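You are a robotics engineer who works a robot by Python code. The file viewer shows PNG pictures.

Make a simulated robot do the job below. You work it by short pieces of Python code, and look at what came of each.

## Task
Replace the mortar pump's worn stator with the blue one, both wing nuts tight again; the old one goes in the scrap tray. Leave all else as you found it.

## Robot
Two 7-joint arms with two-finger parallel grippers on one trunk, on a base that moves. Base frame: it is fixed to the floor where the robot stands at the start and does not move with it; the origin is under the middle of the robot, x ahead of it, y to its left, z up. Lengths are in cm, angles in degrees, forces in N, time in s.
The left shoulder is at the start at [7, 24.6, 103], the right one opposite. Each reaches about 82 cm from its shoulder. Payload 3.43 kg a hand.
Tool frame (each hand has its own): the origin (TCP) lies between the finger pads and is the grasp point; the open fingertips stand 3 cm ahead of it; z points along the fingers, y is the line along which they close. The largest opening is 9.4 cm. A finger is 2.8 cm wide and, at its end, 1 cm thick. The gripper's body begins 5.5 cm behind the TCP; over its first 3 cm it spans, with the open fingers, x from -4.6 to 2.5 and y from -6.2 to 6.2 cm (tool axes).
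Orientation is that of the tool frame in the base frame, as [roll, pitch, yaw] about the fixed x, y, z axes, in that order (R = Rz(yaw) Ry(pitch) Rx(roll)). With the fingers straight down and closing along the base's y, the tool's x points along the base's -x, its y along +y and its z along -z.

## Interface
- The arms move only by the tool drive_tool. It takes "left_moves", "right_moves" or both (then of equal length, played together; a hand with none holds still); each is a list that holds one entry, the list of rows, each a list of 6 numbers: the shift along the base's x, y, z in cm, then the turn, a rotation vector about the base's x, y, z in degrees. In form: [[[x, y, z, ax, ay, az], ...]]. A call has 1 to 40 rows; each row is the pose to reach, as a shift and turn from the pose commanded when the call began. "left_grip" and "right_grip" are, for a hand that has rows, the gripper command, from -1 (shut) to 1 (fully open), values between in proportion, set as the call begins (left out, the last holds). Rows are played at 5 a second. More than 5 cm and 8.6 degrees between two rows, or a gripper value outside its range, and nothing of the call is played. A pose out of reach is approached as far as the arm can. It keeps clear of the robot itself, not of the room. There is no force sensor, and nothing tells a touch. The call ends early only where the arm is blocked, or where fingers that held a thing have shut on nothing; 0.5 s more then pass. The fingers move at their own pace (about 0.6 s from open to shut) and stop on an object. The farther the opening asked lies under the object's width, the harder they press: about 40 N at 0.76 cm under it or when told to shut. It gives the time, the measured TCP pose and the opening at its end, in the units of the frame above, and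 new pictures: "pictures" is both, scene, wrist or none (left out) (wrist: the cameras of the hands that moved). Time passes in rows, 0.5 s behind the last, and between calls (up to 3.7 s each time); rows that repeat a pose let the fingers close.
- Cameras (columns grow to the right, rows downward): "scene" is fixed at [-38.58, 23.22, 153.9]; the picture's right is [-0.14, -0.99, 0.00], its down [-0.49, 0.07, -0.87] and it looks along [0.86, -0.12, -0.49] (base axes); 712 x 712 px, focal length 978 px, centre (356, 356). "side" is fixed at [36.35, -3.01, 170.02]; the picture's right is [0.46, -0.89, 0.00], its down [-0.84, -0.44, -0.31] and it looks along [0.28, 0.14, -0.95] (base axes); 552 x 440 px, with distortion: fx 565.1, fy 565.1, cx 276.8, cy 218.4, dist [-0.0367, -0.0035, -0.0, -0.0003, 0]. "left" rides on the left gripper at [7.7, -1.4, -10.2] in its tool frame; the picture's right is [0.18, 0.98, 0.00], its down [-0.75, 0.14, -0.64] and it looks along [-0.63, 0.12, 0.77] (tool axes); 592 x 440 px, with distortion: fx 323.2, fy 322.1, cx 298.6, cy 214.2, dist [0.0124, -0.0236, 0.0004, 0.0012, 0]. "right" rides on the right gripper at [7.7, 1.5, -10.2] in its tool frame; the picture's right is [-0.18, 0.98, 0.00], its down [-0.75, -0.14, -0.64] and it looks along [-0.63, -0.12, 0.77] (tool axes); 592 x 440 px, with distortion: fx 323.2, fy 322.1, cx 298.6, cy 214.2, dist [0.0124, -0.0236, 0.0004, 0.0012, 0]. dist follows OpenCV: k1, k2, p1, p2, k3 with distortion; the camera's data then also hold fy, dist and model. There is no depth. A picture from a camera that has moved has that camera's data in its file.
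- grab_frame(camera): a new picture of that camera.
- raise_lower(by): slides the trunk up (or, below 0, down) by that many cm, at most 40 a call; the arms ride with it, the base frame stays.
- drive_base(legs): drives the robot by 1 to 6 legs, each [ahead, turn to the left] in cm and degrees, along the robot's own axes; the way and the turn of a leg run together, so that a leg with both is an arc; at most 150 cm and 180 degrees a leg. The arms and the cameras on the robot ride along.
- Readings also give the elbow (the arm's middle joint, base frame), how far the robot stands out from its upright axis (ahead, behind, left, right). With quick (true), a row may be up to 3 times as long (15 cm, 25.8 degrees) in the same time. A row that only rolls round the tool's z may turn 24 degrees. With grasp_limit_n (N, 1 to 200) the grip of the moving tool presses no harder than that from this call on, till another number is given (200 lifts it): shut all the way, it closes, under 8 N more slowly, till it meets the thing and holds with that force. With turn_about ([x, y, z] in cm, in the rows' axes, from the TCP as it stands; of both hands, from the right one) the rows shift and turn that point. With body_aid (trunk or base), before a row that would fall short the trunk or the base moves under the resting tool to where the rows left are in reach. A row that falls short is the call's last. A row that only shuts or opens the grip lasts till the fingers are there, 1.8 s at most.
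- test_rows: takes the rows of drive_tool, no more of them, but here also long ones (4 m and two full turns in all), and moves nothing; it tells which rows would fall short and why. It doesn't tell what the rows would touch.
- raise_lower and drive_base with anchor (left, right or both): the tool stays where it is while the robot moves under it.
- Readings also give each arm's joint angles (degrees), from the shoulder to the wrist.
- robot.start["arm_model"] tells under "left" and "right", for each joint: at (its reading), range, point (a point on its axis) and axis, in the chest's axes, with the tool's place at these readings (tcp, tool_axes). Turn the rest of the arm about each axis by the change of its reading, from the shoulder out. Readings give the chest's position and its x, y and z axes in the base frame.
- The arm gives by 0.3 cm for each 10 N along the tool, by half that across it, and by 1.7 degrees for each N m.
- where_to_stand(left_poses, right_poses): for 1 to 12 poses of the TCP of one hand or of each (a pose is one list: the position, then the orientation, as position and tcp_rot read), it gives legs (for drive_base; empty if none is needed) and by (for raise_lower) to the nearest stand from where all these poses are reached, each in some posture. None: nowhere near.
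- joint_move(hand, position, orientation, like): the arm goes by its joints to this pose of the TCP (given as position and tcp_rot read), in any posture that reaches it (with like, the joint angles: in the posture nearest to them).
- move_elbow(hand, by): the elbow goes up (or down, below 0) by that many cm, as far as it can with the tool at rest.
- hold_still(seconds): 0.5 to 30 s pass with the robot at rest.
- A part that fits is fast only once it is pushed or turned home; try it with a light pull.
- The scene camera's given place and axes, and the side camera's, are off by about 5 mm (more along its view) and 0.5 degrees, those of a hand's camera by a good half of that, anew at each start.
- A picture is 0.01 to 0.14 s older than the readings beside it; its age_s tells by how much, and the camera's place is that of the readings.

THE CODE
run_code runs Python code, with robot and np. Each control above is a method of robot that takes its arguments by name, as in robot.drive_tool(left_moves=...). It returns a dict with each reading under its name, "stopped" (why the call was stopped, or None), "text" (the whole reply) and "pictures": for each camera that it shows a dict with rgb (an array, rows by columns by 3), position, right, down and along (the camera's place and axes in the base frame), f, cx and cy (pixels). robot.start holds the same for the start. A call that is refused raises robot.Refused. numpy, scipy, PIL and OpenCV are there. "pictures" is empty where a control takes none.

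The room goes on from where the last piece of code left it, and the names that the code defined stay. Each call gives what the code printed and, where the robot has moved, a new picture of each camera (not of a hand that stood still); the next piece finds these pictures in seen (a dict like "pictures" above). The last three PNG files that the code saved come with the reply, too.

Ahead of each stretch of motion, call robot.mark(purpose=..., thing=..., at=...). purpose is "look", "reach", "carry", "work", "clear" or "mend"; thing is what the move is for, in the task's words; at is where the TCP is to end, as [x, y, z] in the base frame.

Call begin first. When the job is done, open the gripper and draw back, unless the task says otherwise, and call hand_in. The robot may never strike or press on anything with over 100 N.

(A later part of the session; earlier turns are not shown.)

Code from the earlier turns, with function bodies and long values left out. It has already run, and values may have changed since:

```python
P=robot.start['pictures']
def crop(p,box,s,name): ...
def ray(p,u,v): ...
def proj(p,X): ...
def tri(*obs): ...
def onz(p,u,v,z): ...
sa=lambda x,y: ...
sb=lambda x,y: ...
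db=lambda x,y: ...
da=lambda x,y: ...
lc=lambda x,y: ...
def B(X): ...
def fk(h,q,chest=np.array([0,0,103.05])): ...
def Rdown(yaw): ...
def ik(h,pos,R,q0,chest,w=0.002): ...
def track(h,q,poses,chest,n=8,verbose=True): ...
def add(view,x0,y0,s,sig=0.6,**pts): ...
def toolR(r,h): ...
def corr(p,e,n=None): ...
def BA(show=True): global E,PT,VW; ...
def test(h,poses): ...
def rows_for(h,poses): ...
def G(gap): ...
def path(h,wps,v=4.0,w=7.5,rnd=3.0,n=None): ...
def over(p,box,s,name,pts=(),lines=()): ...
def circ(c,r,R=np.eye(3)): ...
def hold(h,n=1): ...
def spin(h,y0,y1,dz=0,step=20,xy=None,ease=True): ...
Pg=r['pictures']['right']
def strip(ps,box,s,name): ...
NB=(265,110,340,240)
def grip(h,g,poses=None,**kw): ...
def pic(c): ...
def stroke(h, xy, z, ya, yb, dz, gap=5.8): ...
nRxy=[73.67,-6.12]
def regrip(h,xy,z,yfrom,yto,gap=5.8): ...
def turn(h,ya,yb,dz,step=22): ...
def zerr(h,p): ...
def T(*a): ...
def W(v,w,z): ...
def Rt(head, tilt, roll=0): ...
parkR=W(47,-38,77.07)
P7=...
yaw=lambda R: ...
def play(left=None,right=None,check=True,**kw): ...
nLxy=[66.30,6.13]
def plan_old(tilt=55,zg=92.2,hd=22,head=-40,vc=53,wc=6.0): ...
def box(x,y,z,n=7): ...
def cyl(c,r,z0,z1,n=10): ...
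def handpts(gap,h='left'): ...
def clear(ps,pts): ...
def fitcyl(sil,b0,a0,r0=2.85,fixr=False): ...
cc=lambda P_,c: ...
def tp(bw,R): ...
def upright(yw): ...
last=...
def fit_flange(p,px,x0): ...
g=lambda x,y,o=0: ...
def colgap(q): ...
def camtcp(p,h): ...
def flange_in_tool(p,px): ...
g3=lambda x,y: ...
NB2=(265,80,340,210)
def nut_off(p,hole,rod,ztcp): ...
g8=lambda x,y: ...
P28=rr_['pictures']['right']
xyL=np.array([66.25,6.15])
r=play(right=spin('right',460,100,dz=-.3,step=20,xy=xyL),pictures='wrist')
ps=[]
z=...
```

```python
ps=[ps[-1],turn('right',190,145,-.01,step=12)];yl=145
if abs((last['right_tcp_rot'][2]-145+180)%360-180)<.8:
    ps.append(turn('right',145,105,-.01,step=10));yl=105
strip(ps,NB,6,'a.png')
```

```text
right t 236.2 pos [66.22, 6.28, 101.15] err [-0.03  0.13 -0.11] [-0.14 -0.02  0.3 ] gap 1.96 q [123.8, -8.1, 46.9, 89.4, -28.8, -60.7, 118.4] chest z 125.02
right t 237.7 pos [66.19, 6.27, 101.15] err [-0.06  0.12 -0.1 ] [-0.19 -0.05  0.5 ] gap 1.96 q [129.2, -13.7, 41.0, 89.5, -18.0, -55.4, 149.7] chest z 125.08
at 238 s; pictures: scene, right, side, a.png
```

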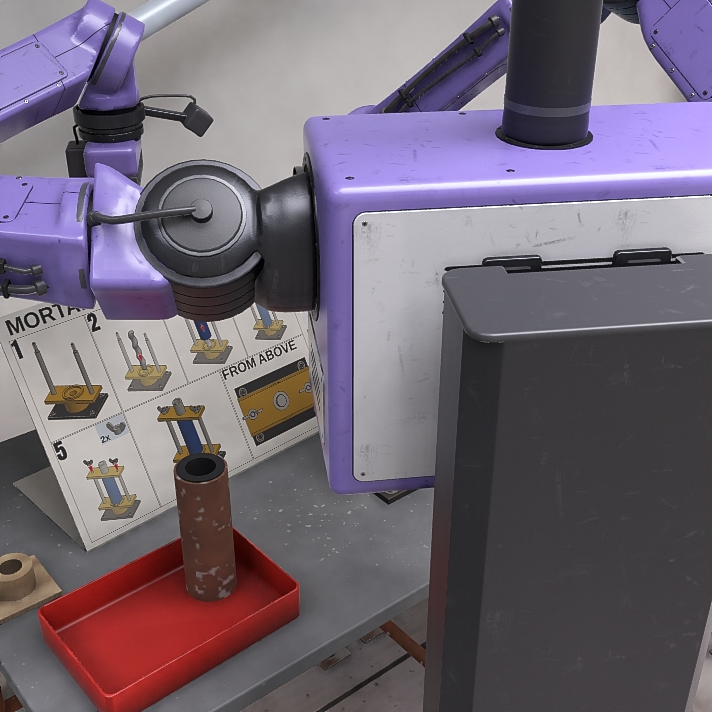

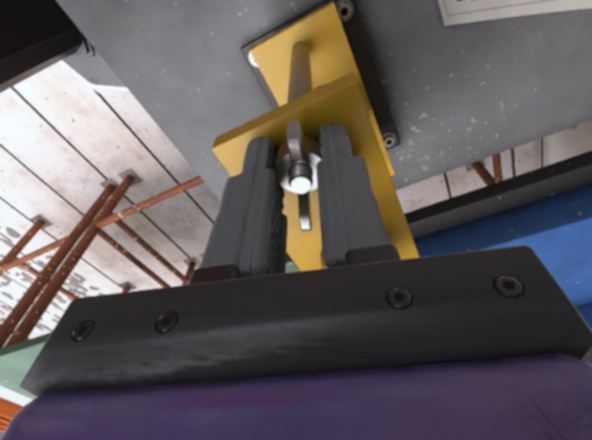

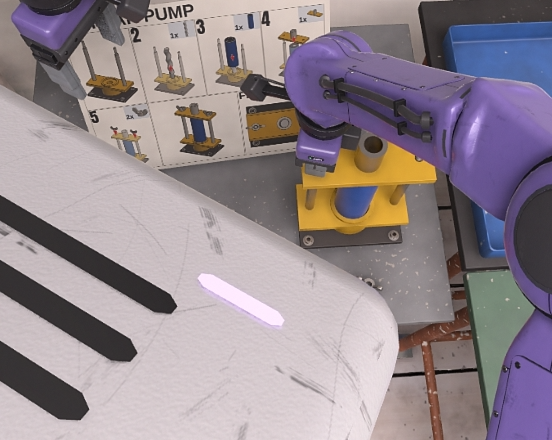

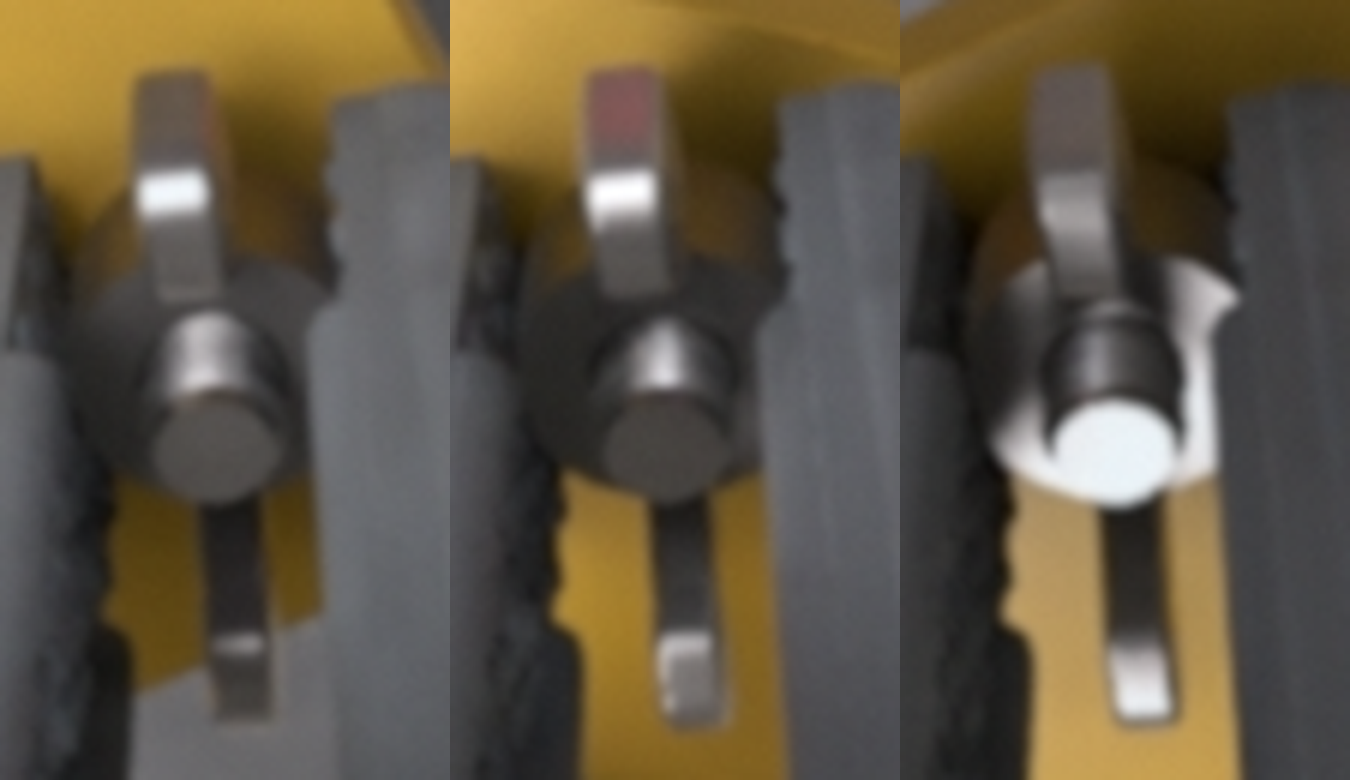

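```python
ps=[ps[-1],turn('right',105,90,0,step=8)];yl=90
strip(ps,NB,6,'a.png')
```

```text
right t 238.8 pos [66.17, 6.27, 101.15] err [-0.08  0.12 -0.1 ] [-0.2 -0.1  0.3] gap 1.96 q [131.6, -16.5, 38.3, 89.4, -12.1, -53.5, 160.4] chest z 125.08
at 239 s; pictures: scene, right, side, a.png
```

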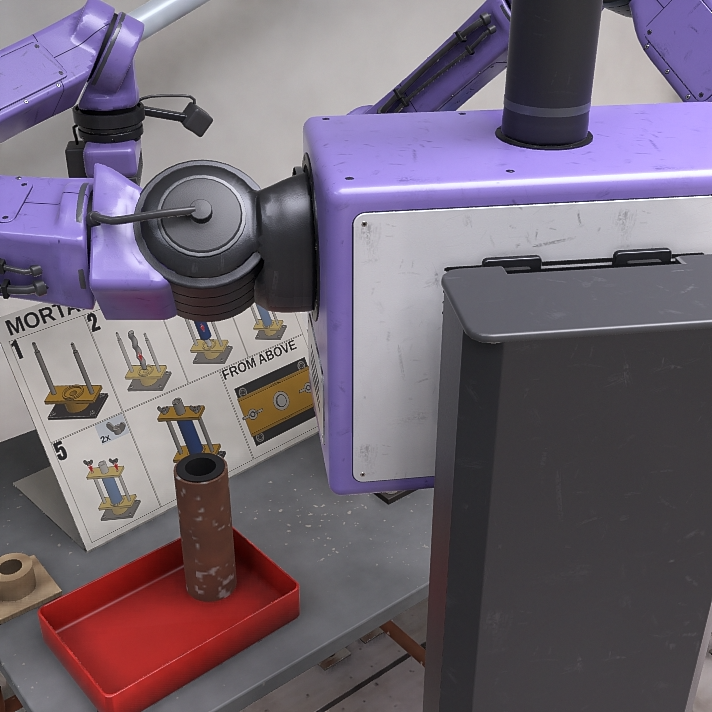

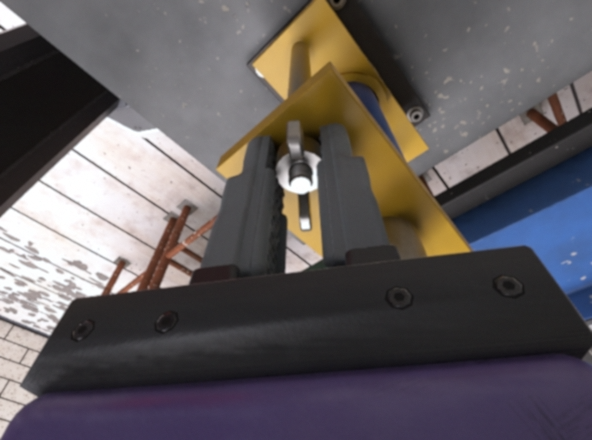

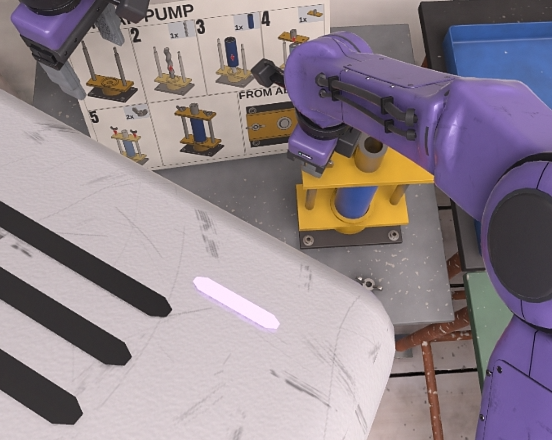

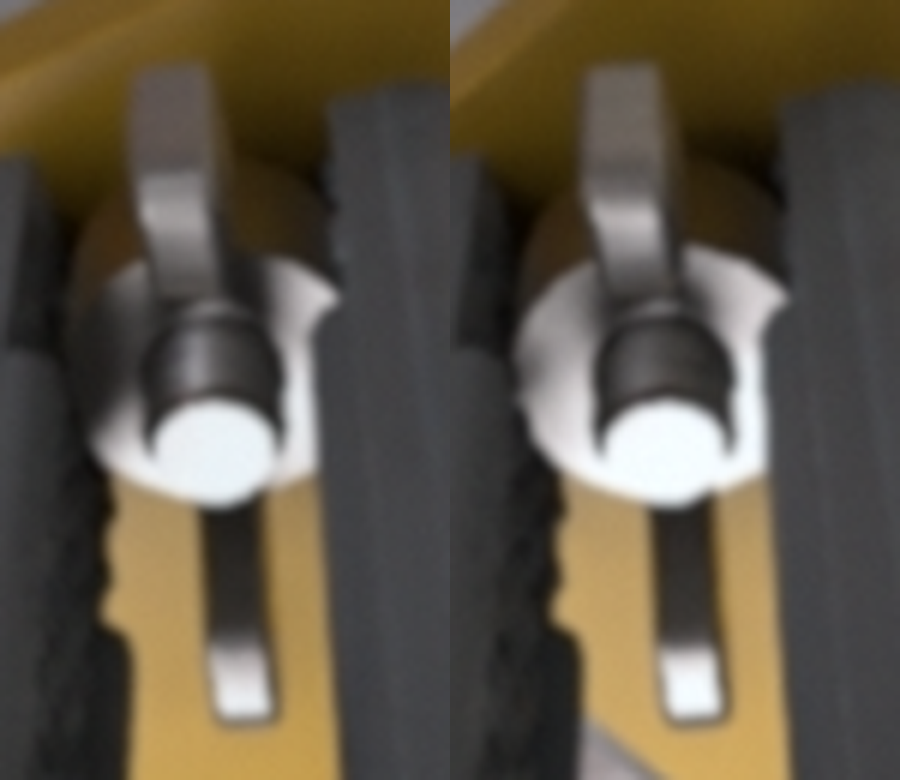

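```python
def yerr(y): return round((last['right_tcp_rot'][2]-y+180)%360-180,2)
xyL=np.array([66.27,6.13])
ps=[regrip('right',xyL,101.30,90,272)];yl=272;g0=last['right_finger_gap']
for k in range(3):
    ps.append(turn('right',yl,yl-22,-.01,step=11));yl-=22;print(yl,yerr(yl))
    if yerr(yl)>.75 or last['right_finger_gap']>g0+.08: break
strip(ps,NB,4.5,'a.png')
```

```text
right t 241.8 pos [66.45, 6.07, 101.26] err [ 0.18 -0.06 -0.04] [0.09 0.3  0.  ] gap 5.75 q [103.4, 5.3, 68.4, 89.3, -51.3, -83.4, 10.9] chest z 125.15
right t 242.3 pos [66.28, 6.09, 101.23] err [ 0.01 -0.04 -0.07] [0.09 0.3  0.2 ] gap 1.94 q [103.3, 5.2, 68.4, 89.1, -51.2, -83.5, 10.6] chest z 125.09
right t 243.5 pos [66.27, 6.09, 101.22] err [ 0.   -0.04 -0.07] [0.13 0.06 0.4 ] gap 1.94 q [106.2, 3.9, 65.1, 89.4, -49.2, -79.7, 30.4] chest z 125.22
250 0.4
right t 244.7 pos [66.25, 6.09, 101.21] err [-0.02 -0.04 -0.07] [0.13 0.15 0.3 ] gap 1.94 q [110.0, 2.1, 61.3, 89.5, -46.0, -75.4, 49.7] chest z 125.17
228 0.3
right t 245.8 pos [66.32, 6.14, 101.2] err [ 0.05  0.01 -0.07] [ 0.04 -0.09  0.5 ] gap 1.95 q [113.5, 0.0, 57.5, 89.6, -42.7, -71.2, 68.5] chest z 125.25
206 0.5
at 246 s; pictures: scene, right, side, a.png
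```

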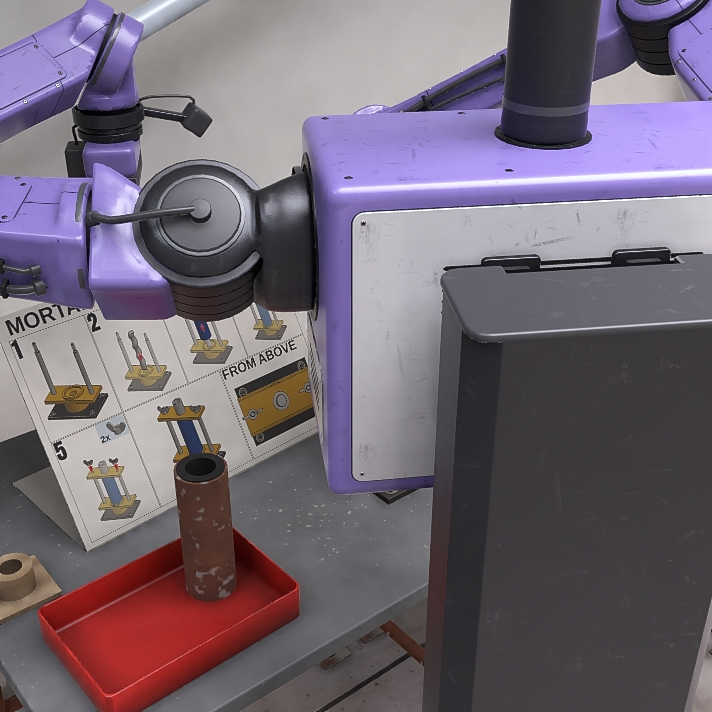

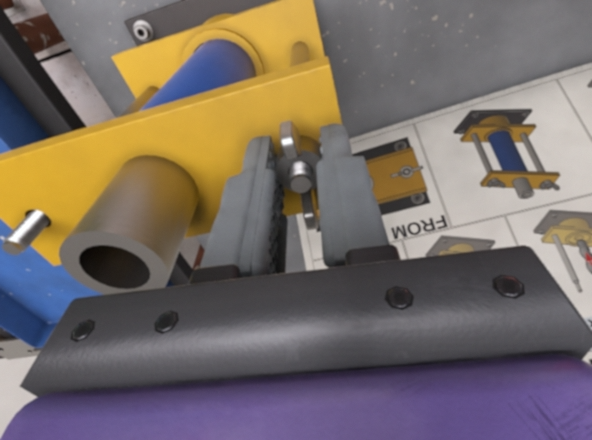

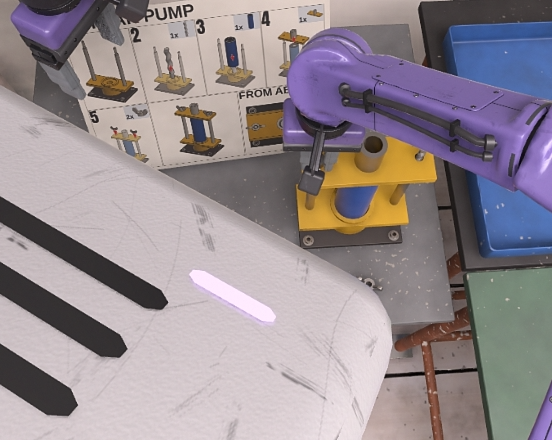

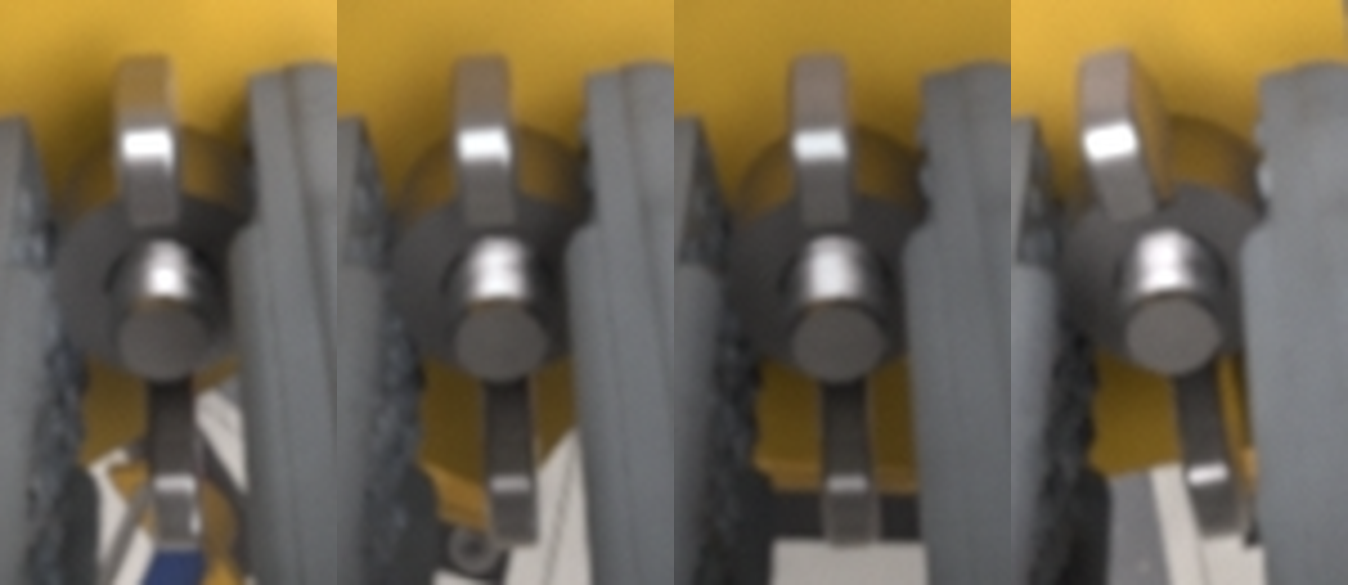

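```python
Da=pic('side');ps=[ps[-1],turn('right',206,192,0,step=7)];yl=192;print(yerr(yl))
strip(ps,NB,6,'a.png');strip([P['side'],Da,pic('side')],(295,140,340,180),10,'b.png')
```

```text
right t 246.9 pos [66.31, 6.12, 101.19] err [ 0.04 -0.01 -0.08] [ 0.   0.  -0.1] gap 1.86 q [115.6, -1.5, 55.3, 89.4, -40.2, -68.9, 81.0] chest z 125.24
-0.1
at 247 s; pictures: scene, right, side, a.png, b.png
```

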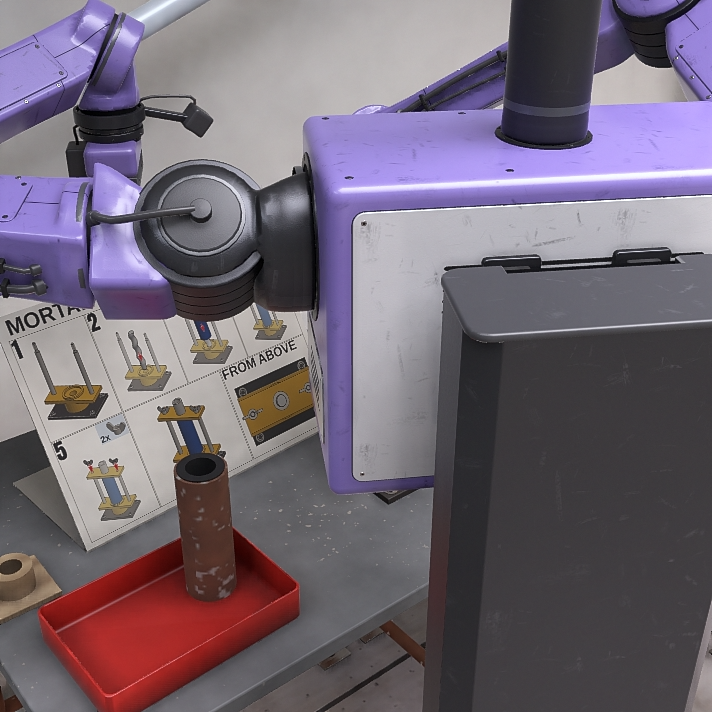

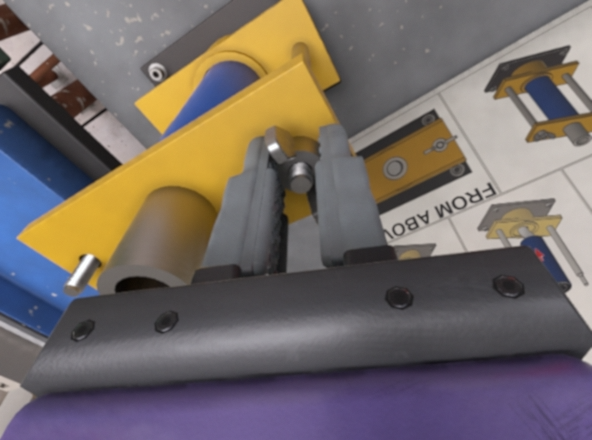

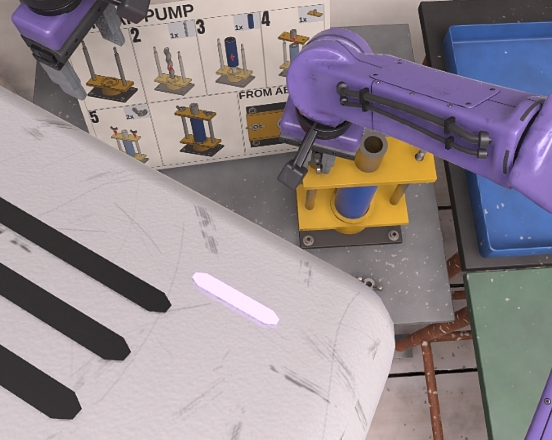

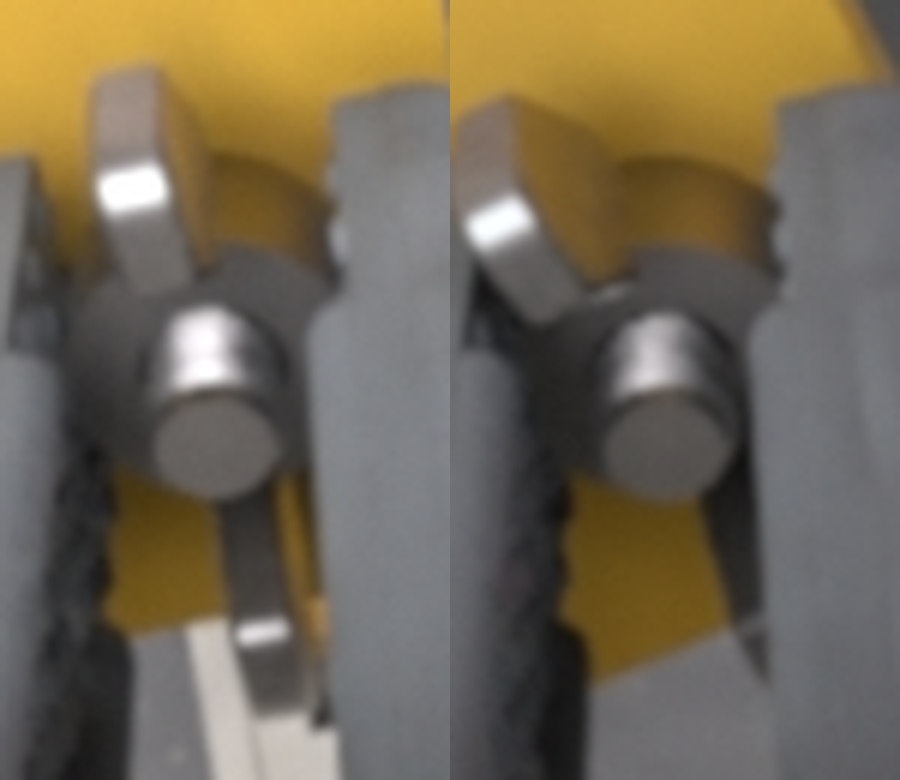

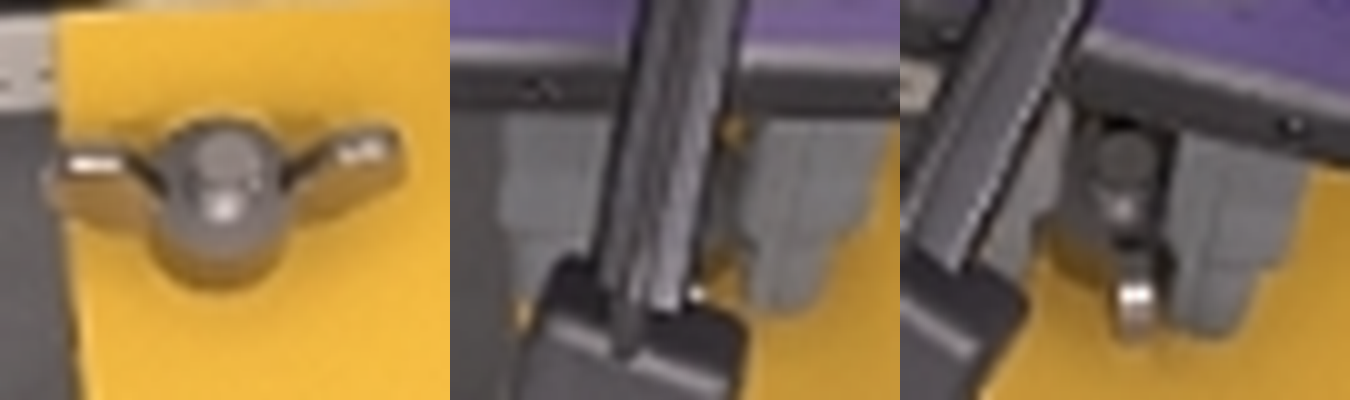

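```python
def wing_rel(p,uv,ax=(301.0,184.5)):
    tc,Rc=camtcp(p,'right');pc=corr(p,E['right'])
    def P_(uv,z):
        o,d=ray(pc,*uv);return o+d*(z-o[2])/d[2]
    a=P_(ax,tc[2]-1.0);w_=P_(uv,tc[2]-.45);d=w_-a
    return round(np.degrees(np.arctan2(d[1],d[0]))%360,1),round(np.hypot(*d[:2]),2),round(yaw(Rc),1)
n6=lambda x,y:(265+x/6,110+y/6)
print(wing_rel(ps[0],n6(133,188),n6(216,446)),wing_rel(ps[1],n6(50,224),n6(216,447)))
print('before slip (relative)',wing_rel(ps[0],(265+146/4.5,110+145/4.5),(265+163/4.5,110+342/4.5)))
print('start, right nut',wing_rel(Pg,(265+203/8,110+272/8),(265+292/8,110+598/8)))
```

```text
(np.float64(208.2), np.float64(2.29), np.float64(206.4)) (np.float64(207.4), np.float64(2.24), np.float64(191.9))
before slip (relative) (np.float64(199.3), np.float64(2.28), np.float64(206.4))
start, right nut (np.float64(120.8), np.float64(2.19), np.float64(120.9))
at 247 s; pictures: none, as the robot has not moved
```

```python
ps=[ps[-1],turn('right',192,183,0,step=5)];yl=183;print(yerr(yl))
NB3=(250,110,340,240);strip(ps,NB3,6,'a.png')
```

```text
right t 247.9 pos [66.32, 6.12, 101.19] err [ 0.05 -0.01 -0.08] [-0.01  0.1   0.8 ] gap 1.87 q [116.8, -2.1, 54.2, 89.5, -38.8, -67.8, 87.9] chest z 125.14
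0.8
at 248 s; pictures: scene, right, side, a.png
```

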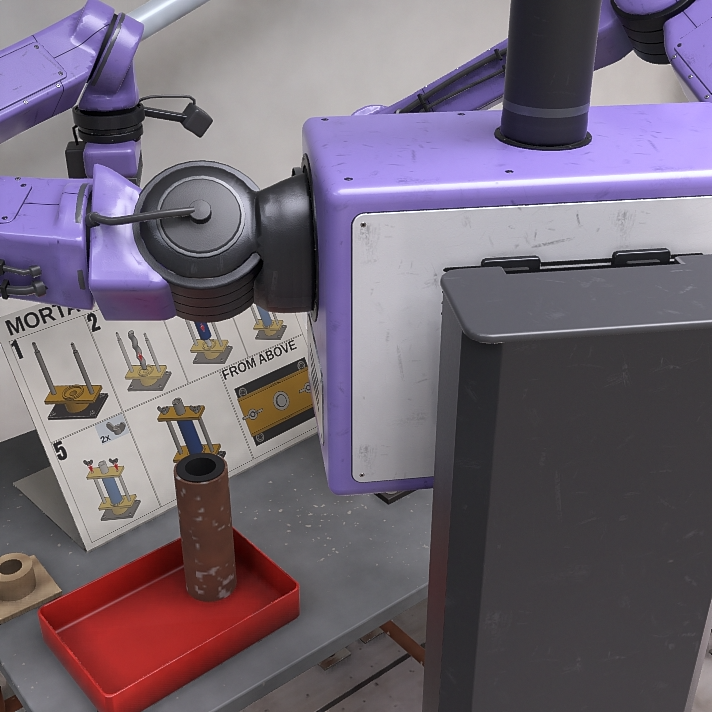

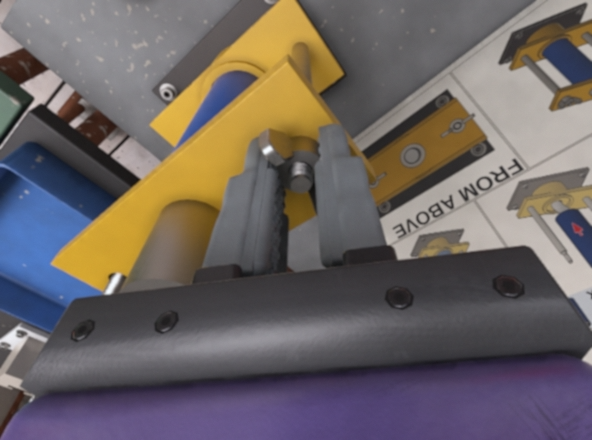

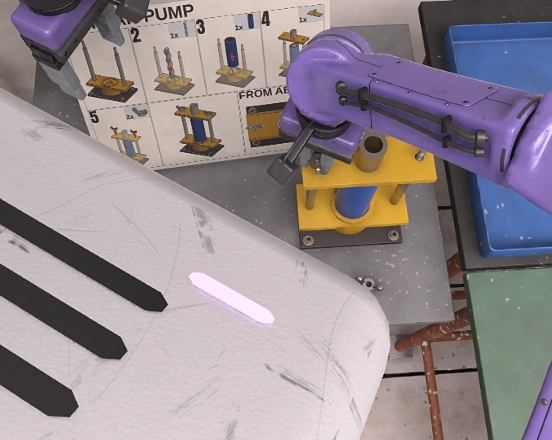

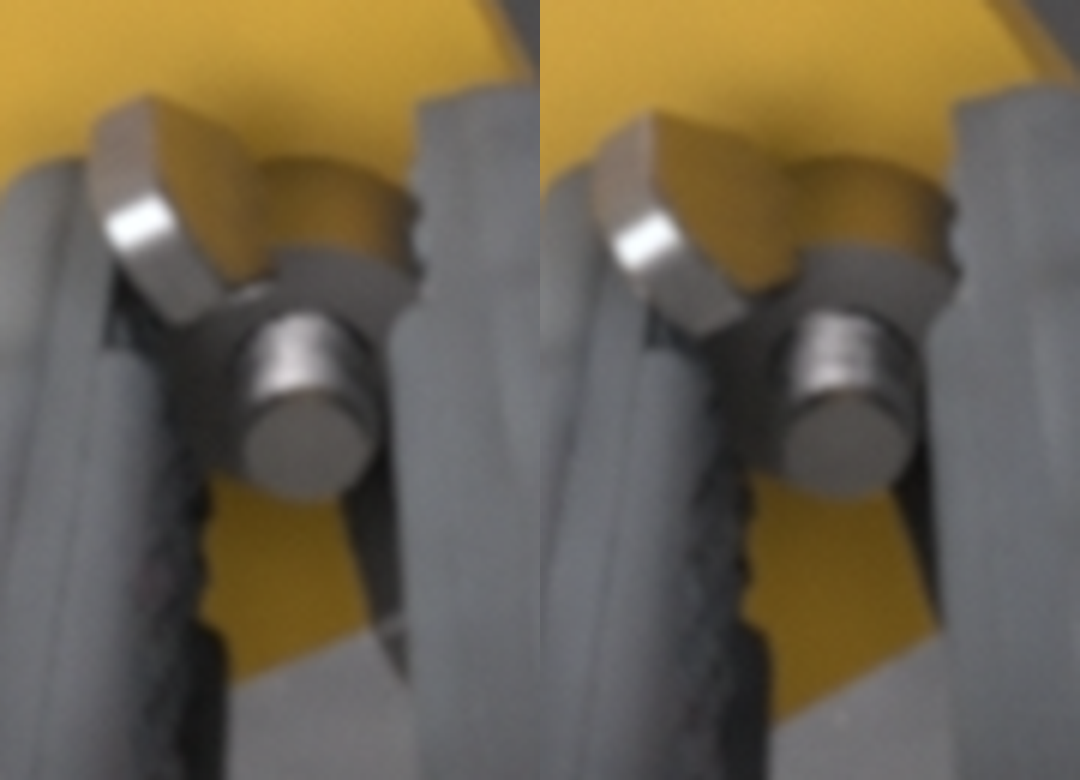

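```python
n63=lambda x,y:(250+x/6,110+y/6)
print(wing_rel(ps[1],n63(105,243),n63(305,447)))
ps=[ps[-1],turn('right',183,177,0,step=6)];yl=177;print(yerr(yl))
strip(ps,NB3,6,'a.png')
```

```text
(np.float64(205.7), np.float64(2.22), np.float64(183.8))
right t 248.8 pos [66.31, 6.12, 101.19] err [ 0.04 -0.01 -0.08] [-0.1  0.   1.1] gap 1.87 q [117.9, -3.0, 53.0, 89.5, -37.3, -66.6, 92.5] chest z 125.14
1.1
at 249 s; pictures: scene, right, side, a.png
```

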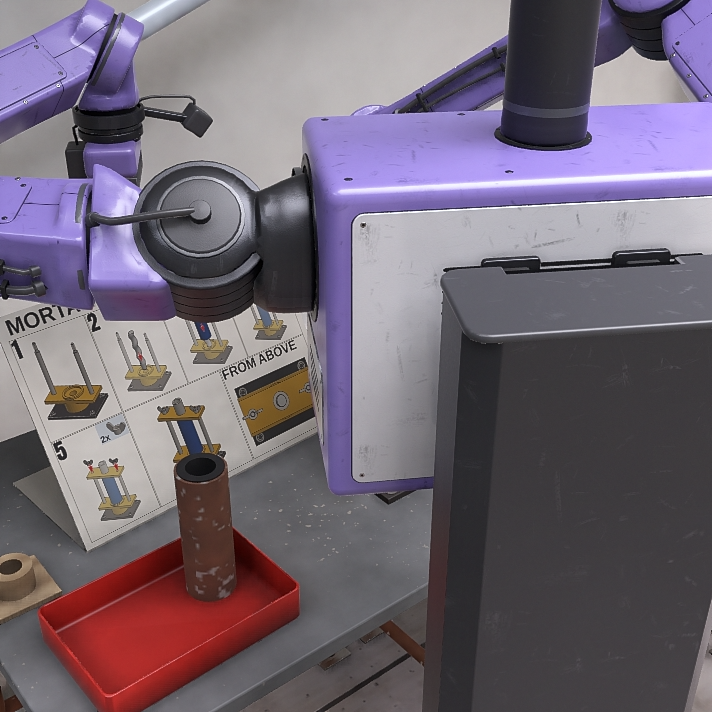

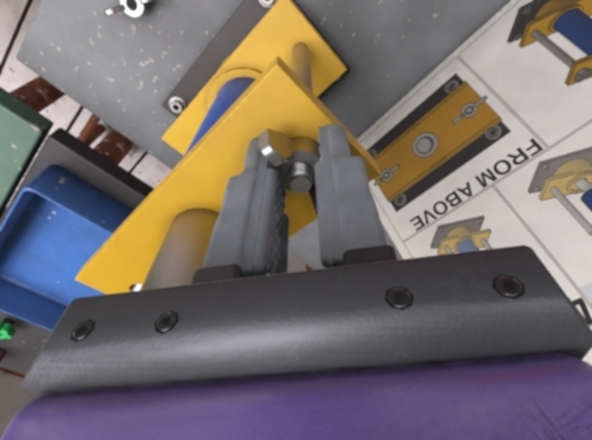

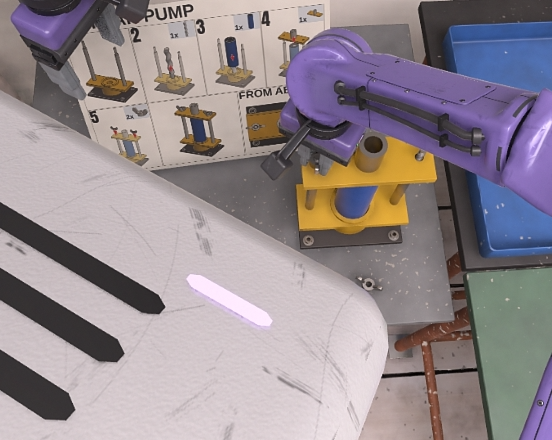

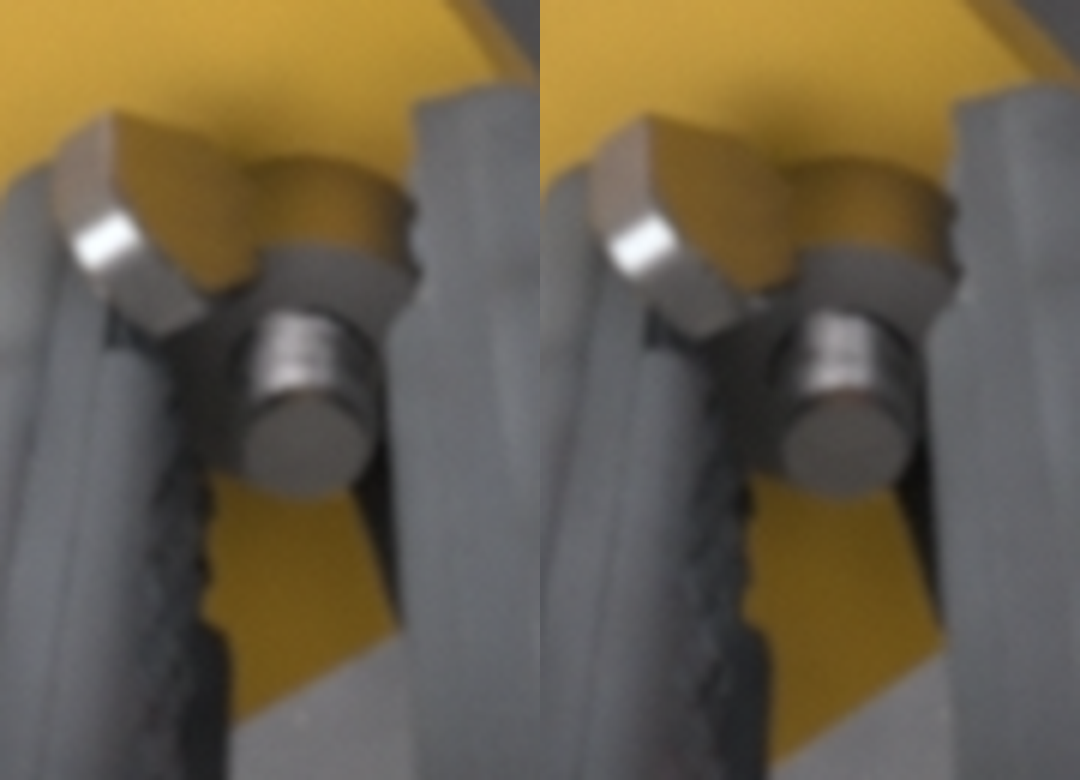

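```python
ps=[turn('right',177,169,0,step=8)];yl=169;print(yerr(yl))
if yerr(yl)>1.25:
    r=grip('right',G(5.8),pictures='wrist');ps.append(r['pictures']['right'])
strip(ps,NB3,6,'a.png')
```

```text
right t 249.8 pos [66.29, 6.12, 101.19] err [ 0.02 -0.01 -0.08] [-0.12 -0.08  1.4 ] gap 1.85 q [119.6, -4.3, 51.4, 89.5, -35.2, -65.0, 98.6] chest z 125.14
1.4
right t 250.3 pos [66.31, 5.91, 101.25] err [ 0.04 -0.22 -0.02] [-0.   0.   0.4] gap 5.77 q [119.7, -4.4, 51.2, 89.6, -35.0, -64.9, 99.3] chest z 125.14
at 250 s; pictures: scene, right, side, a.png
```

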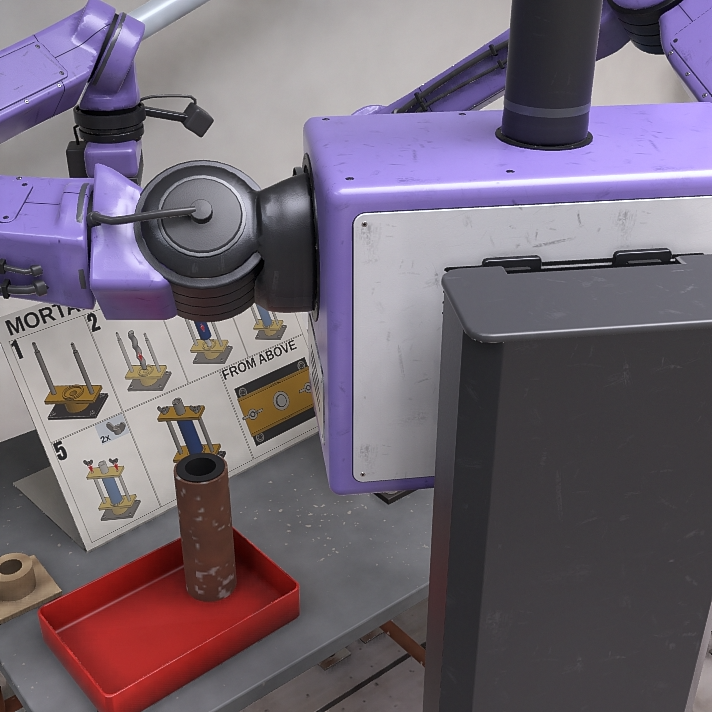

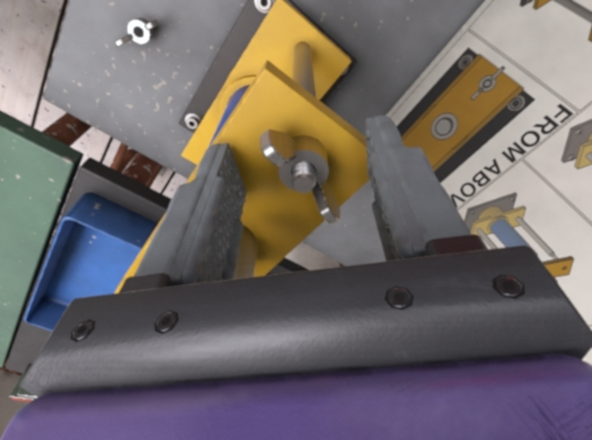

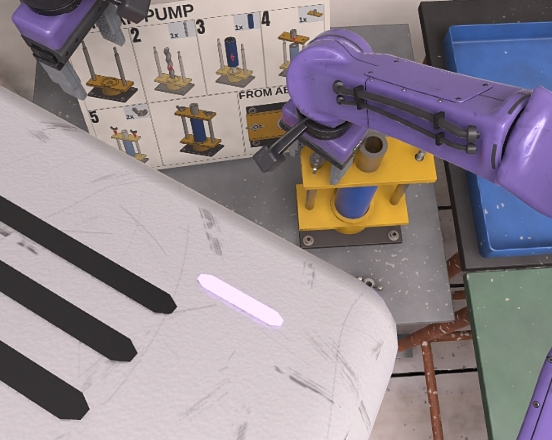

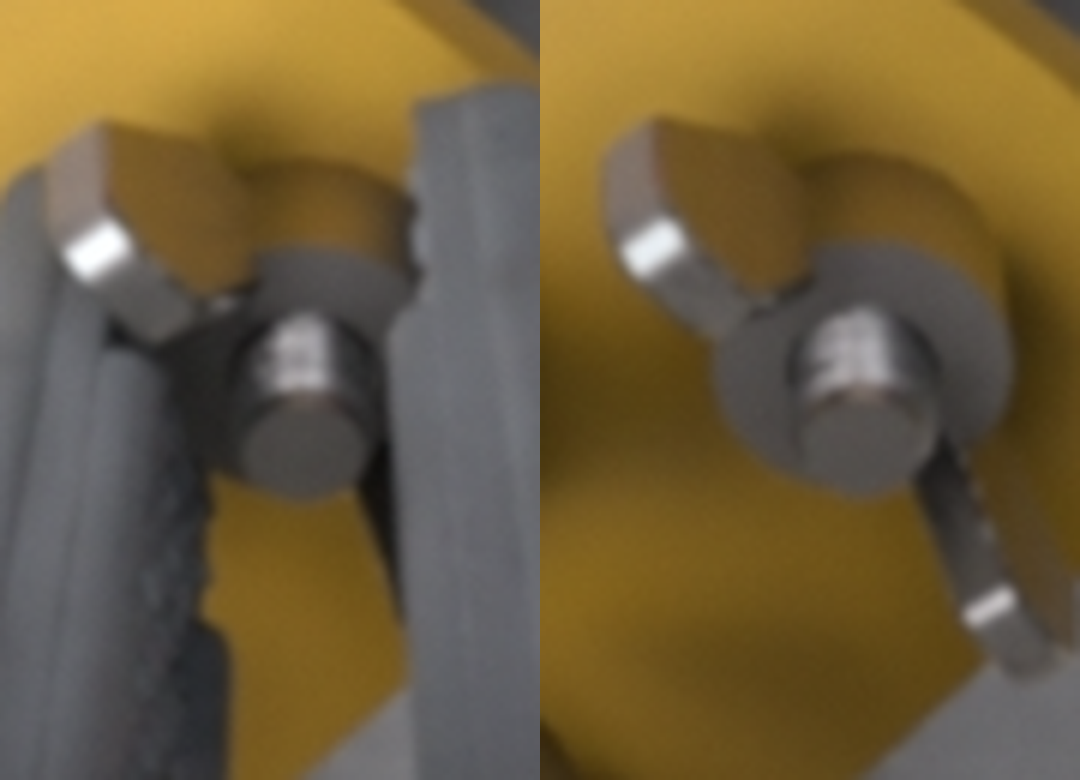

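```python
print(wing_rel(ps[1],n63(113,248),n63(322,444)))
robot.mark(purpose='reach',thing='right wing nut',at=parkR.round(1).tolist())
ps=path('right',[([*xyL,107.5],Rdown(169)),(W(48,-30,107),Rdown(205)),(W(47,-38,92),Rdown(255)),(W(47,-38,82),Rdown(275)),(parkR,Rdown(275))],w=8.2,rnd=2.5)
c=clear(ps,handpts(5.8,'right'));print(len(ps),c[:,0])
r=play(right=ps,pictures='wrist');pa=r['pictures']['right']
strip([P7,pa],NB,7,'a.png')
test('right',[(W(47,-38,106),Rdown(350)),([*nRxy,106],Rdown(420)),([*nRxy,102],Rdown(445))]+[([*nRxy,102],Rdown(y)) for y in (380,290,200,130,90,80,70,60)]);
```

```text
(np.float64(193.5), np.float64(2.22), np.float64(169.4))
18 [ 2.9  4.3  4.7  4.8  6.4  8.7 10.7 11.  11.1 10.3  9.9  8.9  8.4  8.3
  7.7  7.6  7.6  7.6]
right t 254.5 pos [59.9, -8.58, 77.13] err [ 0.07 -0.01  0.06] [-0.13  0.29  0.3 ] gap 5.77 q [83.3, 18.7, 45.8, 98.1, -92.5, -53.6, 7.5] chest z 125.27
every row is in reach
at 254 s; pictures: scene, right, side, a.png
```

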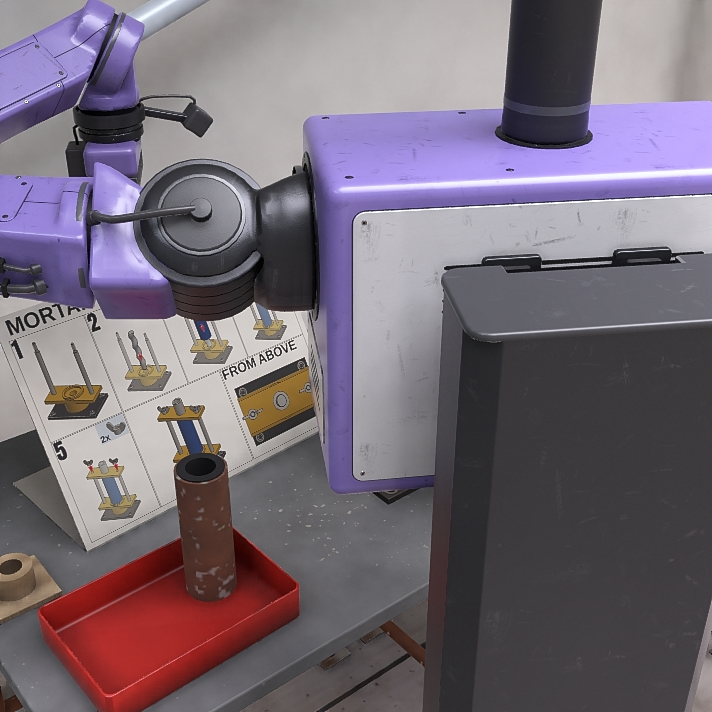

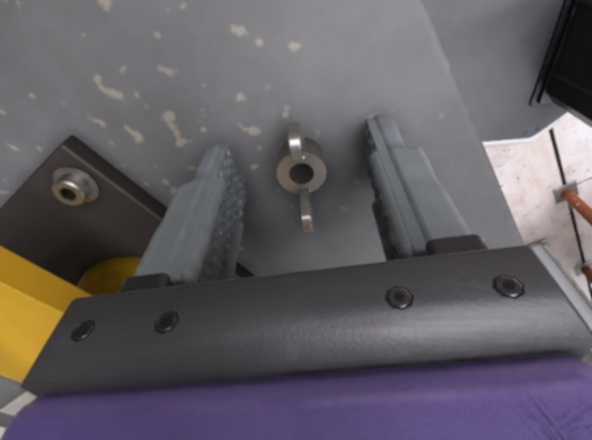

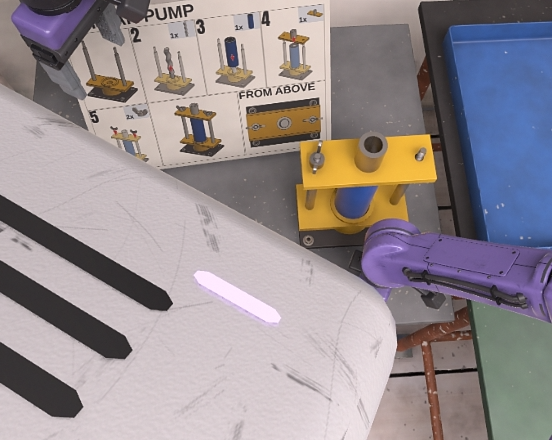

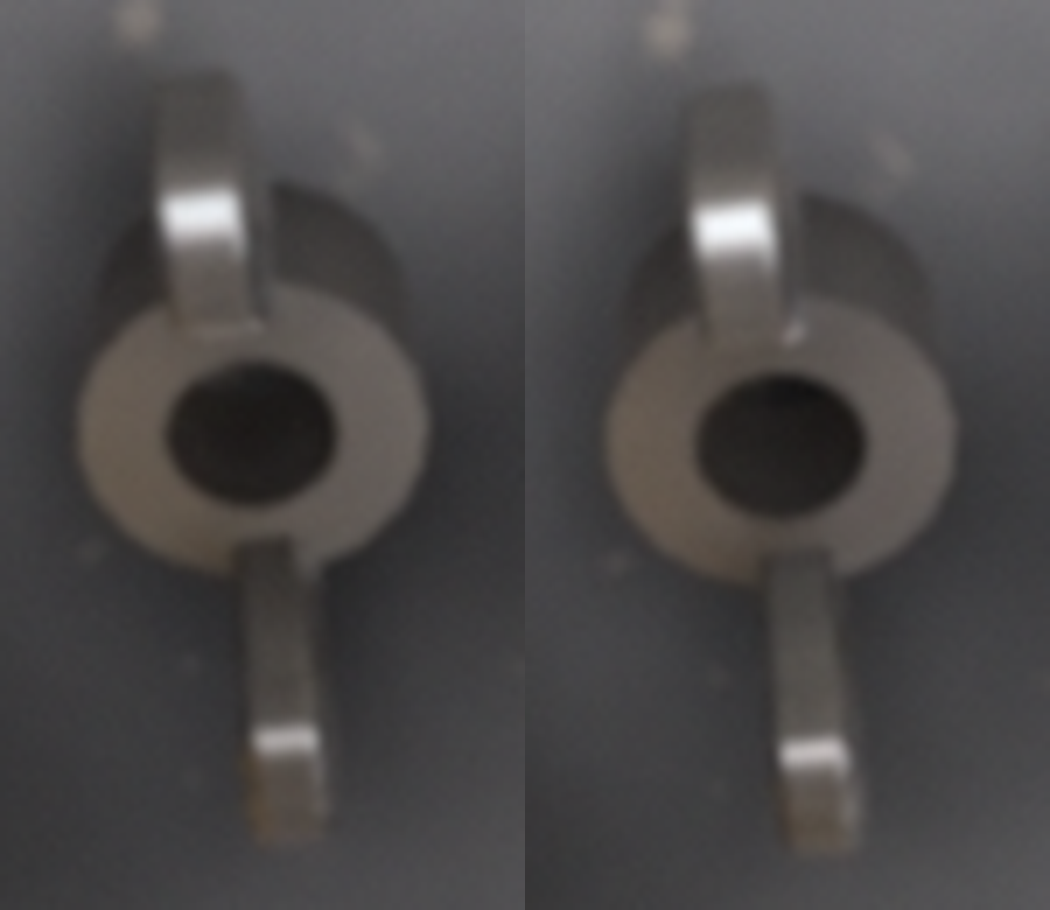

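```python
r=grip('right',-1,poses=[(parkR+[0,.07,0],Rdown(275))]*2,pictures='wrist');pa=r['pictures']['right'];assert 1.7<r['right_finger_gap']<2.3
robot.mark(purpose='carry',thing='right wing nut',at=[73.7,-6.1,101.8])
xyR=np.array(nRxy)+[-.03,.03]
ps=path('right',[(W(47,-39,106),Rdown(275)),([*xyR,108.5],Rdown(275)),([*xyR,106.8],Rdown(275))],rnd=2.5)
c=clear(ps,np.r_[handpts(2,'right'),cyl((0,0),2.4,1,3.4,3)]);print(len(ps),c[:,0].min());assert c[:,0].min()>2
r=play(right=ps,pictures='wrist');P29=r['pictures']['right'];print(camtcp(P29,'right')[0])
strip([P28,P29],NB2,8,'a.png')
```

```text
right t 255.4 pos [59.9, -8.53, 76.95] err [ 0.07 -0.03 -0.12] [-0.12  0.19  0.2 ] gap 1.93 q [83.3, 18.5, 45.8, 97.9, -92.4, -53.6, 7.6] chest z 125.27
13 3.9
right t 258.6 pos [73.93, -6.16, 106.86] err [ 0.29 -0.07  0.06] [0.1  0.01 0.1 ] gap 1.93 q [112.6, 21.4, 62.8, 89.7, -42.7, -86.4, -10.2] chest z 124.97
[ 73.79821827  -6.22802034 106.72064838]
at 259 s; pictures: scene, right, side, a.png
```

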